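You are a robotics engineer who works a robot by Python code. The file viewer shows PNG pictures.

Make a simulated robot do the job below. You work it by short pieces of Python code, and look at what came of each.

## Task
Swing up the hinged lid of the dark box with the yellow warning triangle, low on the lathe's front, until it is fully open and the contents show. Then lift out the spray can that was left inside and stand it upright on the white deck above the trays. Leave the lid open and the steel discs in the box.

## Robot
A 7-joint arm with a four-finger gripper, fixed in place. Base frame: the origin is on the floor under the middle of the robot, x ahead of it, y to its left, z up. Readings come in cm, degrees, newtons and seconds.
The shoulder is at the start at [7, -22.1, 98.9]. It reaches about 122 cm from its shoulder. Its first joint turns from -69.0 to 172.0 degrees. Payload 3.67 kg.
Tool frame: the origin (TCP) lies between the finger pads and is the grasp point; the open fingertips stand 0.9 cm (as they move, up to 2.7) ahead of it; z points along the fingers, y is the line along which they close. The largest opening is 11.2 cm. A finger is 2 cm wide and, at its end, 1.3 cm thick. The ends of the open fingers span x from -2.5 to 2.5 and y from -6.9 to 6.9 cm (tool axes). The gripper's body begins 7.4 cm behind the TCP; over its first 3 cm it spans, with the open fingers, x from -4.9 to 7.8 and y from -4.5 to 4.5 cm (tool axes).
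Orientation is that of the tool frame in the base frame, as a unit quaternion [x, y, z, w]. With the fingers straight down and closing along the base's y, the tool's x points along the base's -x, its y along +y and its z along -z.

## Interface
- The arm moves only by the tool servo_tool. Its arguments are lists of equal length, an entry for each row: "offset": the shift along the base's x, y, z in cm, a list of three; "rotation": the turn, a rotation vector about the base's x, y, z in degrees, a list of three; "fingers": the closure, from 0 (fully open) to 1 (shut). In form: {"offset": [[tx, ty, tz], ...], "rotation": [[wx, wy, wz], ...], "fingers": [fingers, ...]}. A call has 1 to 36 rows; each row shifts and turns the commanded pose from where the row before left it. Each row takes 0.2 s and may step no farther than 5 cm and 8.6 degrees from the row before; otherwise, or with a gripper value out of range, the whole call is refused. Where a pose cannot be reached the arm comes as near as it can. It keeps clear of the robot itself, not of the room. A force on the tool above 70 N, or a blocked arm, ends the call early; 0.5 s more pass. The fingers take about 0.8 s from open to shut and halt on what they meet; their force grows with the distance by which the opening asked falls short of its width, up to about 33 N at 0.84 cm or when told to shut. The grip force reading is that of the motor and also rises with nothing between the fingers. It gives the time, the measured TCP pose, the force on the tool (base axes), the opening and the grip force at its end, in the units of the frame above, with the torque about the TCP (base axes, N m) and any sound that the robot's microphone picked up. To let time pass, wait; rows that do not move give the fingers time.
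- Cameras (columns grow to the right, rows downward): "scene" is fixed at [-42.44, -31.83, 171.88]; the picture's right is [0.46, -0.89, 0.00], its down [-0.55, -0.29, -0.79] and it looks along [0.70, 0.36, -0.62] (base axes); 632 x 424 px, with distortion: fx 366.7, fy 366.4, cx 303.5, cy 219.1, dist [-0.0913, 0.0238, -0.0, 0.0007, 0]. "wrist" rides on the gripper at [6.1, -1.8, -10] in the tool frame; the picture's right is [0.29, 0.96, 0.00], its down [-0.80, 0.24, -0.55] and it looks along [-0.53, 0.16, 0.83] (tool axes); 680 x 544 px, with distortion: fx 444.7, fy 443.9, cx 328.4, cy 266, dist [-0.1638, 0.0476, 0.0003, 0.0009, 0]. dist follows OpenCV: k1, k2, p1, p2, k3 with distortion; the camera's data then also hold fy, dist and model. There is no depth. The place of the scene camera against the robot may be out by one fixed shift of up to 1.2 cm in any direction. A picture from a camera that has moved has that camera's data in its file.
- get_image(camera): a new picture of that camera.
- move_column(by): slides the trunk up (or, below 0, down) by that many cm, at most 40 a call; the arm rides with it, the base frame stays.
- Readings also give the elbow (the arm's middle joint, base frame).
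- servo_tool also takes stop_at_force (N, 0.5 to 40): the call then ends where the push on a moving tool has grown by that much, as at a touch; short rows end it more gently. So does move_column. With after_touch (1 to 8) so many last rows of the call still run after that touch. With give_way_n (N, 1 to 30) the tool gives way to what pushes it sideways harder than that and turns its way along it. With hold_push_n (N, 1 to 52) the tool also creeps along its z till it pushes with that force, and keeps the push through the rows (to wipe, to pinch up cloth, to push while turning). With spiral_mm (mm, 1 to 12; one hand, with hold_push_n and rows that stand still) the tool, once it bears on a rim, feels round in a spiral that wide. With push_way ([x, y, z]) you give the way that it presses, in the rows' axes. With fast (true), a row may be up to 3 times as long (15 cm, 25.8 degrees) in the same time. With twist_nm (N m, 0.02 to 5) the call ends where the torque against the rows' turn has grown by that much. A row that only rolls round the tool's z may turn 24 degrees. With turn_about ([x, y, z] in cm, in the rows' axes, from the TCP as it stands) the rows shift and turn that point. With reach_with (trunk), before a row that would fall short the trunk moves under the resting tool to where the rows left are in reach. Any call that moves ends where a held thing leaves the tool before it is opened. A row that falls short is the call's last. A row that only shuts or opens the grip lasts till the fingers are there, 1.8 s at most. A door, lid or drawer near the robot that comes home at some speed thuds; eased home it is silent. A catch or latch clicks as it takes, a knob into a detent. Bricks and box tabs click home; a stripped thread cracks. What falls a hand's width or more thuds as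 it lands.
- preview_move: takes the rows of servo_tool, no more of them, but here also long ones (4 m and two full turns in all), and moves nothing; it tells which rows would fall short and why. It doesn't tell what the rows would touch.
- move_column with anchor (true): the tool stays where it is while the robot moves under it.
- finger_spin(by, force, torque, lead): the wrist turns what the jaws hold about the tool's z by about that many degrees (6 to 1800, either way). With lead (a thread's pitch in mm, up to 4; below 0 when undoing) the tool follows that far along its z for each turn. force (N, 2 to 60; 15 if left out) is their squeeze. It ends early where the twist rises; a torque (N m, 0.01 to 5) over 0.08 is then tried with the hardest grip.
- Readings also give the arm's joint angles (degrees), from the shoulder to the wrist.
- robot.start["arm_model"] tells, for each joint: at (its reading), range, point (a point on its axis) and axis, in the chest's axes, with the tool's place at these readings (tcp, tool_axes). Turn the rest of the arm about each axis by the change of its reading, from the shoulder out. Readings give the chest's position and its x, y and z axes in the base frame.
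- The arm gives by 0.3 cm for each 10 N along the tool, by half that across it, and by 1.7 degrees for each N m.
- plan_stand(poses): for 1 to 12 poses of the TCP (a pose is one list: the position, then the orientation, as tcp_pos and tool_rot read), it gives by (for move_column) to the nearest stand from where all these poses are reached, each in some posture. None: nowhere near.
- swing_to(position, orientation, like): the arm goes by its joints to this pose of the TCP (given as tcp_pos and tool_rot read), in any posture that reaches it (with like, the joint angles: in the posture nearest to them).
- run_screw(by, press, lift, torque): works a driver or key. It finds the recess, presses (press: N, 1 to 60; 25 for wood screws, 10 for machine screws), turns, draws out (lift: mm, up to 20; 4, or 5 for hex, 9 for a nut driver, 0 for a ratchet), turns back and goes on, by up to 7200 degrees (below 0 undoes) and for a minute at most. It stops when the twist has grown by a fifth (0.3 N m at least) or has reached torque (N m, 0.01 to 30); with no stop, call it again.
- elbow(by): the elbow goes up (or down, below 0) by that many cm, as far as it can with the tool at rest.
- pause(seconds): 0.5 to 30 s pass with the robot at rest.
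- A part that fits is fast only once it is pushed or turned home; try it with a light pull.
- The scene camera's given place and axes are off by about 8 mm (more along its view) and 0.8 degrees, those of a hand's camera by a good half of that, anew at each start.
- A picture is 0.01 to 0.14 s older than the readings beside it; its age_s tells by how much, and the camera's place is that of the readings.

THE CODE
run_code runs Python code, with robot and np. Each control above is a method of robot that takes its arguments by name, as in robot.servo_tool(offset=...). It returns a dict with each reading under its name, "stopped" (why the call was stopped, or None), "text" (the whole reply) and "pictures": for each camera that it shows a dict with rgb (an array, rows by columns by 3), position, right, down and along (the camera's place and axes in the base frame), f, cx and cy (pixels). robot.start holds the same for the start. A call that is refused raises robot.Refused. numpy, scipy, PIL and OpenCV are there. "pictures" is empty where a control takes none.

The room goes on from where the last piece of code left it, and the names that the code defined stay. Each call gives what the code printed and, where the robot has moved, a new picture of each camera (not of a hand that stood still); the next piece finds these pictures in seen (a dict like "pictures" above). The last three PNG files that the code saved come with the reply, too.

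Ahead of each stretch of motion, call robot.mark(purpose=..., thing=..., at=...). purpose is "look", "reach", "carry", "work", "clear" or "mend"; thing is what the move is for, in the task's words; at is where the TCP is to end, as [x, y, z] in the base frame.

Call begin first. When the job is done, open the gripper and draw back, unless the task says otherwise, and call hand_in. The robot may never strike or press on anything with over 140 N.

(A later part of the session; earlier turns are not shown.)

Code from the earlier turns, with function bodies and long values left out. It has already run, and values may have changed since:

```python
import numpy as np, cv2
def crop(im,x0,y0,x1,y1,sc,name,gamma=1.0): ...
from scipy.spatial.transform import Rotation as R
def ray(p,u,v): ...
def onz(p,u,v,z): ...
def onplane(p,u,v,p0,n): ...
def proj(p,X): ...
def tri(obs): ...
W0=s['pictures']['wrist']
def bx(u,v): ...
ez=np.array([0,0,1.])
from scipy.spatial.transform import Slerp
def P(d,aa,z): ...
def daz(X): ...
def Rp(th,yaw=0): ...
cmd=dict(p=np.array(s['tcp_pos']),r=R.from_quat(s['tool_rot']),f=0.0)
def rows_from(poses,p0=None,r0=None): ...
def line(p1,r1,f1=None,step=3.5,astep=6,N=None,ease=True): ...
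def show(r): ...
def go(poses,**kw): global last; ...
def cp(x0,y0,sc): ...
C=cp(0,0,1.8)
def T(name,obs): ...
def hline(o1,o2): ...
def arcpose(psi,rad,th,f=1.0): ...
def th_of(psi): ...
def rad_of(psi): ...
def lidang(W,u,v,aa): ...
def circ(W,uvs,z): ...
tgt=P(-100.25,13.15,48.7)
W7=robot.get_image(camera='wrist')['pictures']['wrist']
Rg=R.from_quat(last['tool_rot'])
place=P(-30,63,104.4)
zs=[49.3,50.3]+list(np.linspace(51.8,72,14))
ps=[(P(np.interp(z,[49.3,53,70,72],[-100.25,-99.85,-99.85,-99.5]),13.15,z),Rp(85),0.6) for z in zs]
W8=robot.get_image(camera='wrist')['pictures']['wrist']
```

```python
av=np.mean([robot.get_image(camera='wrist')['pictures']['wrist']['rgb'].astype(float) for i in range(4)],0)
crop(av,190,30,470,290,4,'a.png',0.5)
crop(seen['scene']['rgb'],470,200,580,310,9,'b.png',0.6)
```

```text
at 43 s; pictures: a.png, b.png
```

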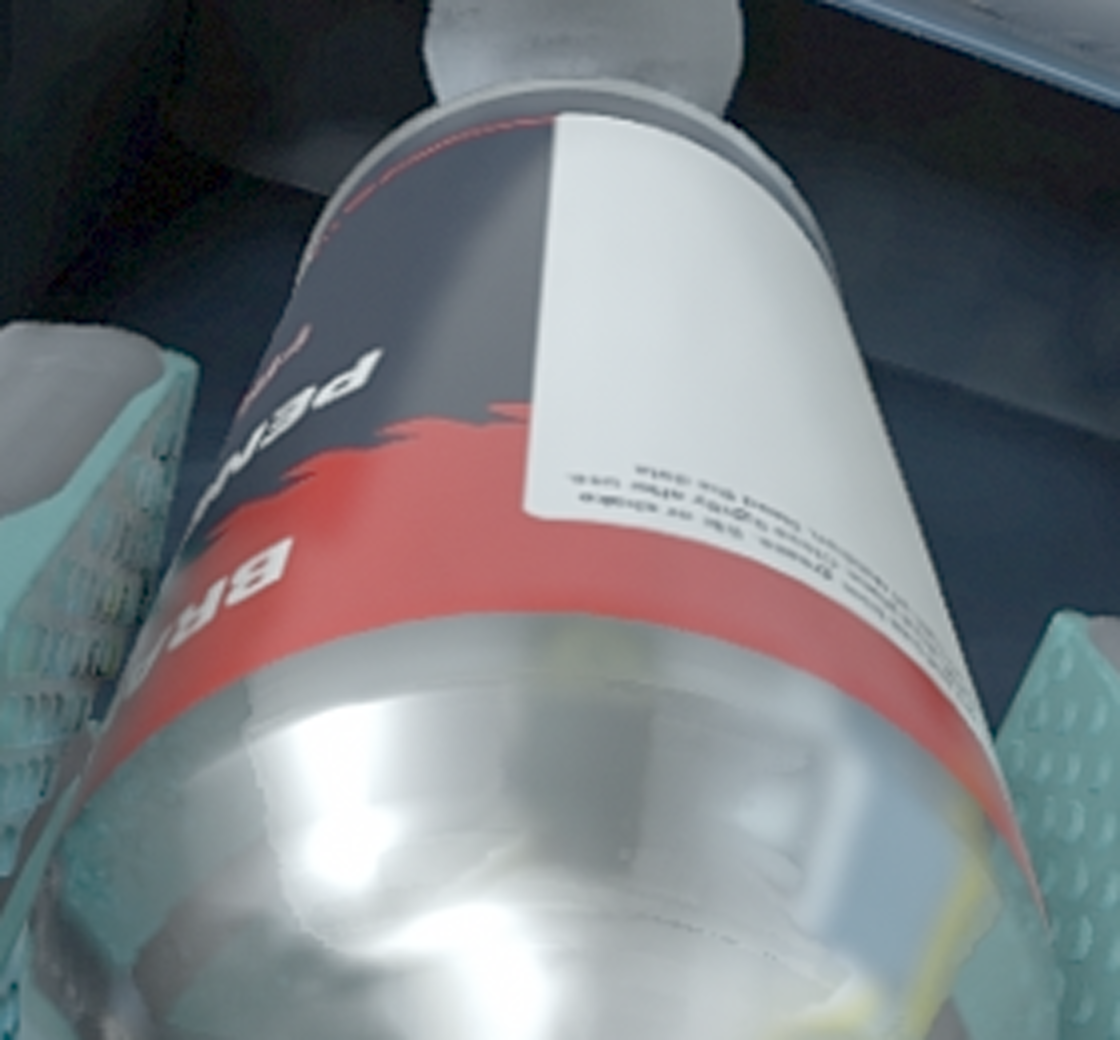

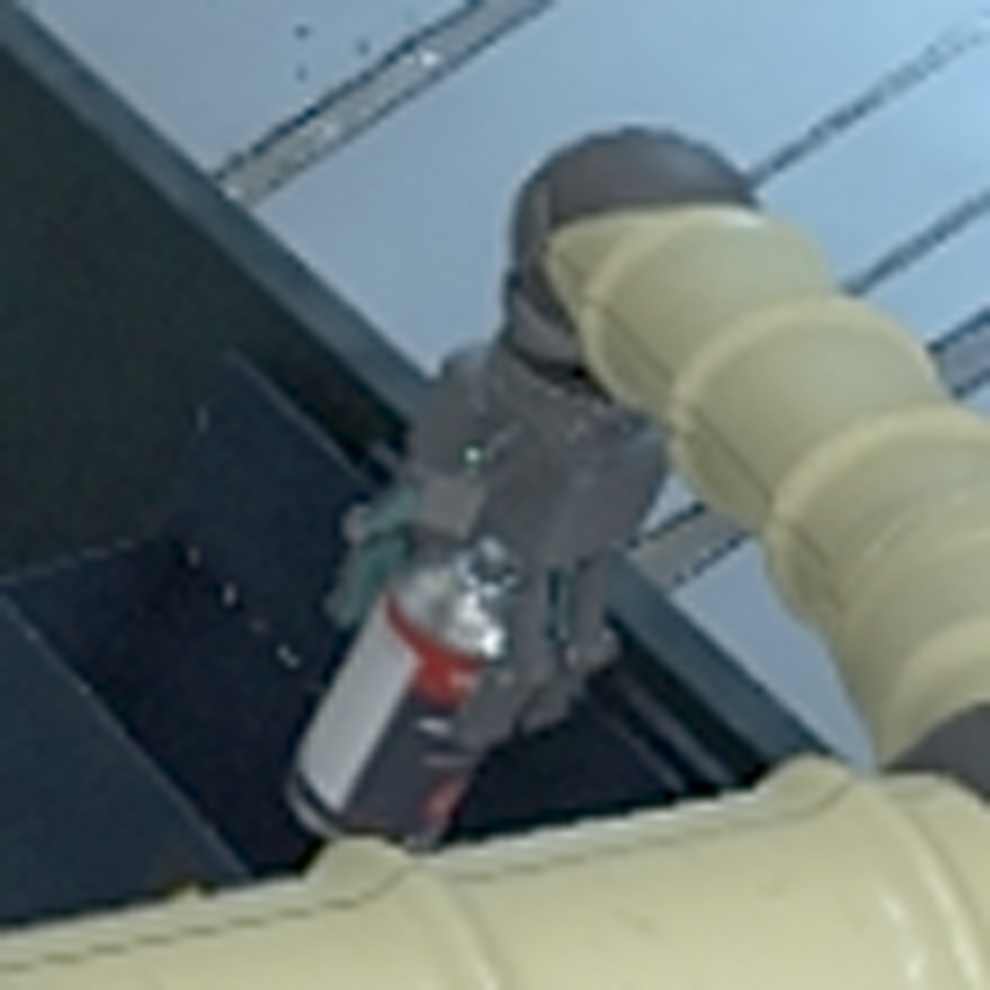

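```python
F=cp(190,30,4)
def pl(u1,u2):
    v=np.cross(ray(W8,*F(*u1))[1],ray(W8,*F(*u2))[1]);return v/np.linalg.norm(v)
nl=pl((292,298),(125,668));nr=pl((838,290),(992,738));nm=pl((556,120),(525,505))
ax=np.cross(nl,nr);ax/=np.linalg.norm(ax)*np.sign(ax[2]);print('axis',daz(ax),'mid',nm@ax)
top=[F(*x) for x in [(80,810),(160,735),(250,675),(400,622),(540,611),(700,632),(850,695),(950,775),(1020,870)]]
bot=[F(*x) for x in [(305,250),(350,175),(440,105),(570,77),(660,90),(730,122),(795,185),(828,255)]]
for z in (71.5,72,72.5): print('top',z,circ(W8,top,z))
for z in (59.5,60,60.5,61): print('bot',z,circ(W8,bot,z))
print('disc',circ(W8,[C(533,60),C(676,65),C(570,13),C(541,95),C(668,103)],36.7))
lidang(W8,*C(1193,724),33.14)
from scipy.interpolate import CubicSpline
def curve(ctrl,r1,f,N,rs=(0.05,0.95)):
    from math import comb
    ctrl=np.array(ctrl);m=len(ctrl)-1;t=np.linspace(0,1,400)
    Q=sum(comb(m,i)*((1-t)**(m-i)*t**i)[:,None]*ctrl[i] for i in range(m+1))
    L=np.r_[0,np.cumsum(np.linalg.norm(np.diff(Q,axis=0),axis=1))]
    tt=(np.arange(N)+.5)/N; w=np.minimum(1,np.minimum(tt,1-tt)/0.18);u=np.cumsum(w)/w.sum();u[-1]=1
    sl=Slerp([0,1],R.concatenate([cmd['r'],r1]))
    return [(np.array([np.interp(k*L[-1],L,Q[:,j]) for j in range(3)]),sl(np.interp(k,rs,[0,1])),f) for k in u]
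Rpl=Rp(85,70)
ps=curve([cmd['p'],P(-94,14,98),P(-72,28,118),P(-34,59,120),P(-30,63,109)],Rpl,0.6,32)
for p,rr,f in ps[::2]: print(daz(p))
print(robot.preview_move(**rows_from(ps+[(P(-30,63,103),Rpl,.6),(P(-30,60,118),Rpl,.6)]))['text'])
```

```text
axis [-0.009  0.006  1.   ] mid 0.0037404301054606306
top 71.5 (array([-101.395,   13.292,    3.825]), np.float64(0.02522740308178406))
top 72 (array([-100.958,   13.182,    3.631]), np.float64(0.02394552285171825))
top 72.5 (array([-100.522,   13.071,    3.436]), np.float64(0.022663642633033998))
bot 59.5 (array([-100.244,   12.924,    3.504]), np.float64(0.03243584937096777))
bot 60 (array([-100.073,   12.882,    3.424]), np.float64(0.031693270391551565))
bot 60.5 (array([-99.903,  12.841,   3.344]), np.float64(0.030950691468998315))
bot 61 (array([-99.733,  12.799,   3.263]), np.float64(0.030208112488160133))
disc (array([-100.414,   12.956,    3.659]), np.float64(0.1782732502853368))
[-105.726   33.14    68.548] 88.11453559813832 11.35455900571525
[-99.426  13.162  72.343]
[-98.756  13.322  75.067]
[-96.995  13.982  80.358]
[-93.624  15.67   87.299]
[-89.263  18.222  93.606]
[-84.208  21.456  99.024]
[-78.666  25.211 103.561]
[-72.796  29.356 107.274]
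[-66.71   33.793 110.225]
[-60.486  38.452 112.46 ]
[-54.179  43.28  113.996]
[-47.839  48.239 114.799]
[-41.521  53.288 114.745]
[-35.489  58.232 113.506]
[-31.577  61.559 111.287]
[-30.123  62.879 109.306]
every row is in reach
at 43 s; pictures: scene, wrist
```

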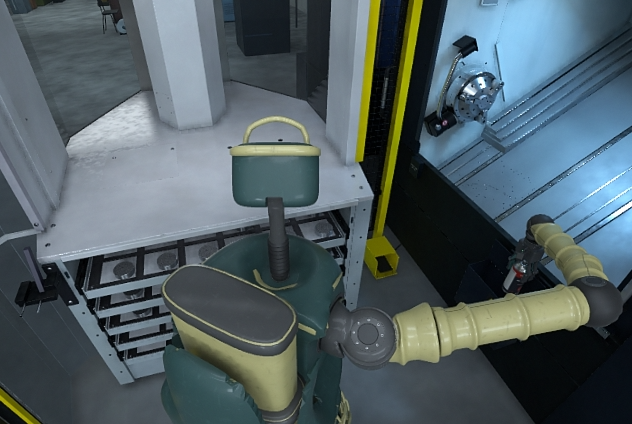

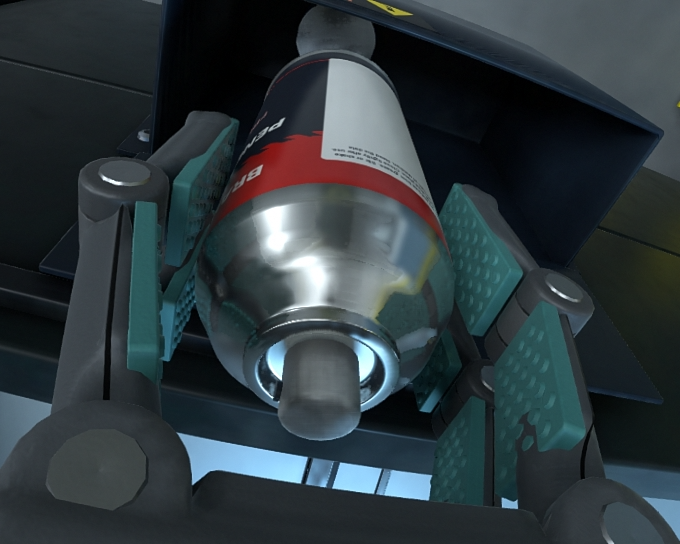

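```python
Rpl=Rp(85,60)
ps=curve([cmd['p'],P(-94,14,98),P(-72,28,118),P(-34,59,120),P(-30,63,108.5)],Rpl,0.6,32)
Rh=R.from_quat(last['tool_rot']);ax_t=Rh.inv().apply(ax)
r=go(ps)
W9=robot.get_image(camera='wrist')['pictures']['wrist']
print('can axis',R.from_quat(r['tool_rot']).apply(ax_t),R.from_quat(r['tool_rot']).apply(Rg.inv().apply(ez)))
```

```text
stopped None | tcp [65.87, 23.17, 108.42] daz [-30.193  62.961 108.42 ] F [0.0, 0.5, -2.8] Fdaz [ 0.354  0.354 -2.8  ] T [0.0, -0.02, -0.01] w 6.5 ff 30.8
   q [130.5, 4.1, 75.6, 83.7, 127.4, 83.7, -121.6] elbow [47.34, -22.2, 131.42] [-49.172  17.777 131.42 ] chest [0.01, 0.01, 98.32] {"joints allow a turn about the tool's z of": [310.0, -60.0]}
can axis [0.005 0.009 1.   ] [-0.002  0.001  1.   ]
at 50 s; pictures: scene, wrist
```

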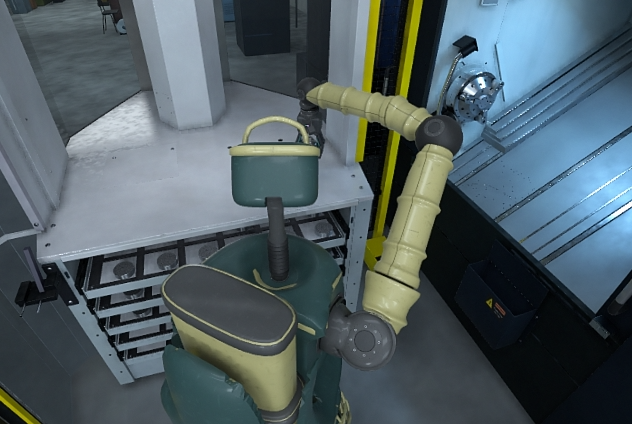

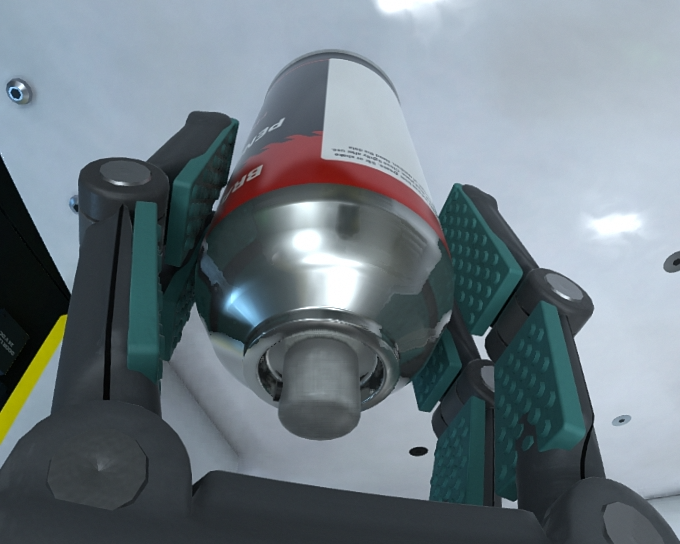

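```python
Xb=T('bolt',[(W0,318,220),(W9,18,91)])
zt=Xb[2]-0.4+12.0;print('expected touch',zt)
zs=list(np.arange(108.0,zt+0.8,-0.5));zs+=list(np.arange(zs[-1]-0.2,zt-1.8,-0.2))
r=go([(P(-30,63,z),Rpl,0.6) for z in zs],stop_at_force=4)
```

```text
bolt [-50.785  57.932  90.057] [0.07, 0.07]
expected touch 101.65699920483041
t: 54.0
tcp_pos: [65.95, 23.04, 101.43]
tool_rot: [-0.128, 0.991, 0.003, 0.039]
ft_force: [-0.5, 0.1, -0.8]
wrist_torque: [-0.06, 0.02, -0.03]
gripper_width: 6.5
finger_force: 30.7
joint angles: [127.2, 4.5, 73.7, 88.3, 123.9, 78.7, -118.8]
elbow: [48.93, -22.54, 129.17]
joints allow a turn about the tool's z of: [310.0, -60.0]
trunk travel left (down, up): [-43.2, 40.8]
chest position: [0.01, 0.01, 98.31]
chest axes: [[1.0, 0.0, -0.0003], [0.0, 1.0, 0.0001], [0.0003, -0.0001, 1.0]]
stopped in row 20: the force on the tool changed by as much as was asked; the commanded pose now lies on the row's line, as far along as the tool got
stopped stopped in row 20: the force on the tool changed by as much as was asked; the commanded pose now lies on the row's line, as far along as the tool got | tcp [65.95, 23.04, 101.43] daz [-30.342  62.925 101.43 ] F [-0.5, 0.1, -0.8] Fdaz [ 0.424 -0.283 -0.8  ] T [-0.06, 0.02, -0.03] w 6.5 ff 30.7
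   q [127.2, 4.5, 73.7, 88.3, 123.9, 78.7, -118.8] elbow [48.93, -22.54, 129.17] [-50.537  18.661 129.17 ] chest [0.01, 0.01, 98.31] {"joints allow a turn about the tool's z of": [310.0, -60.0], 'stopped in row 20': "the force on the tool changed by as much as was asked; the commanded pose now lies on the row's line, as far along as the tool got"}
at 54 s; pictures: scene, wrist
```

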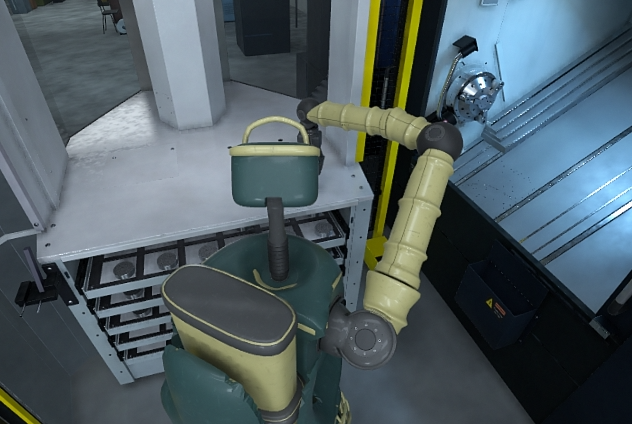

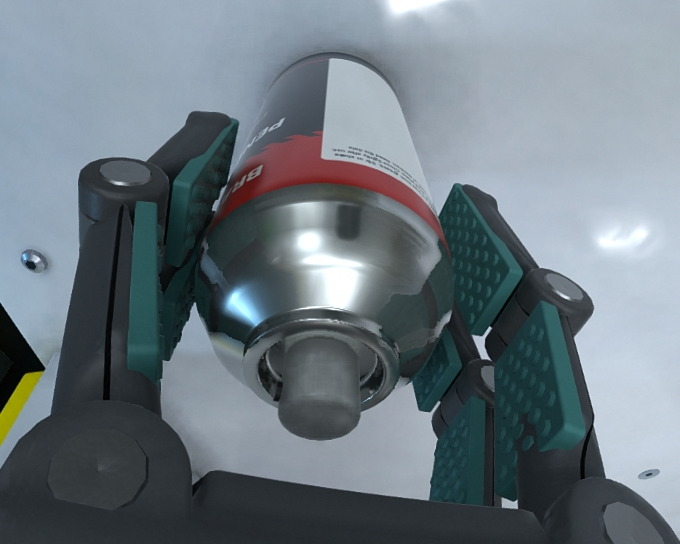

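```python
p0=cmd['p'].copy();back=Rpl.apply([1,0,0]);back[2]=0
end=p0+back*7+ez*18
robot.mark(purpose="clear",thing="spray can",at=end.tolist())
ps=[(p0,cmd['r'],f) for f in (0.42,0.3,0.12)]
for dz,b in [(0.8,0),(2.6,0.1),(5.2,0.4),(8.2,1.2),(11.2,2.5),(14,4.1),(16.2,5.6),(17.5,6.6),(18,7)]:
    ps.append((p0+ez*dz+back*b,cmd['r'],0.0))
r=go(ps)
Sf=robot.get_image(camera='scene')['pictures']['scene']
crop(Sf['rgb'],430,220,570,360,7,'box.png',0.55)
```

```text
stopped None | tcp [59.03, 21.35, 119.45] daz [-26.644  56.837 119.45 ] F [0.0, -0.5, -0.8] Fdaz [-0.354 -0.354 -0.8  ] T [-0.02, -0.01, 0.04] w 11.17 ff 0.0
   q [136.8, 6.8, 81.8, 84.5, 132.3, 91.3, -119.3] elbow [42.71, -24.69, 136.35] [-47.659  12.742 136.35 ] chest [-0.01, 0.0, 98.36] {"joints allow a turn about the tool's z of": [310.0, -60.0]}
at 57 s; pictures: scene, wrist, box.png
```

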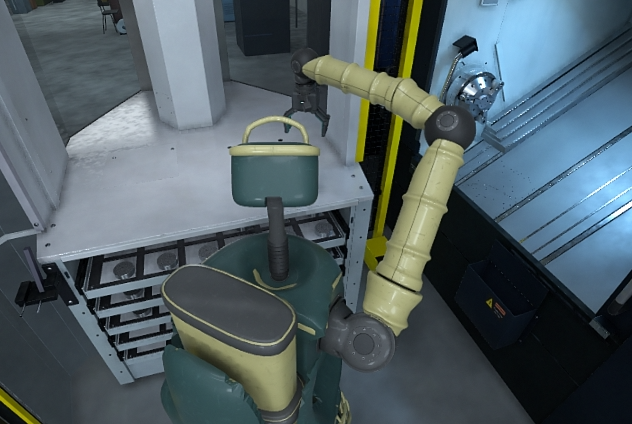

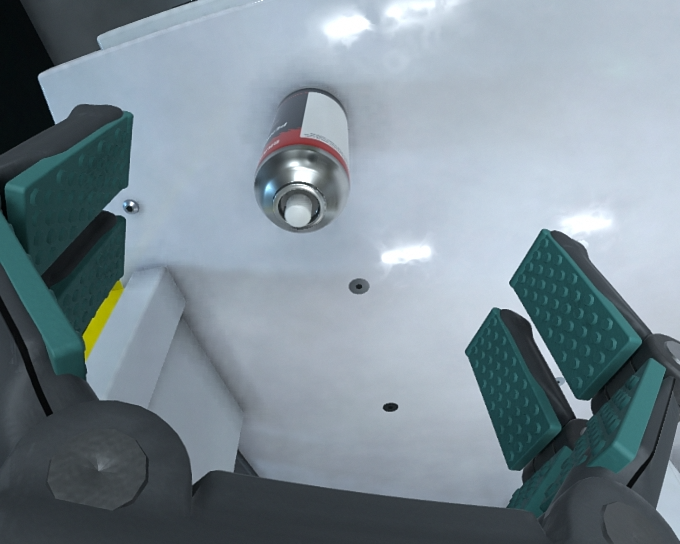

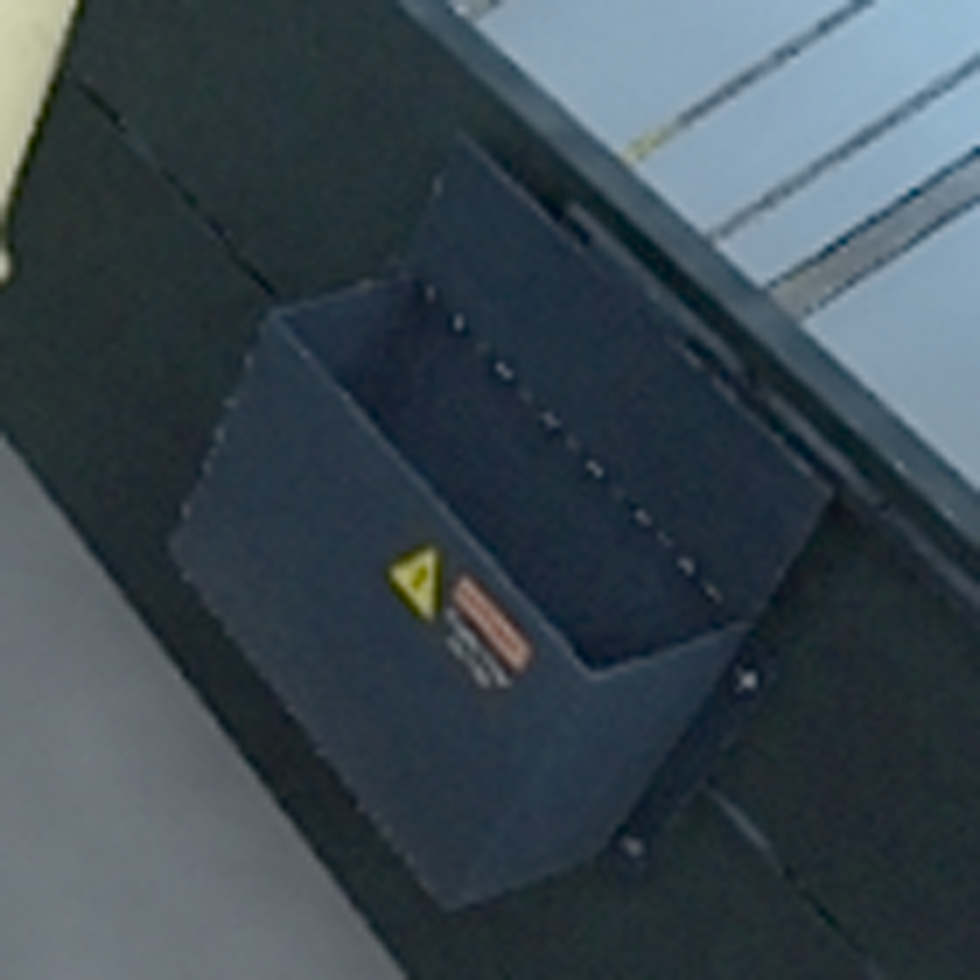

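Request:
hand_in()

```text
Handed in.
```

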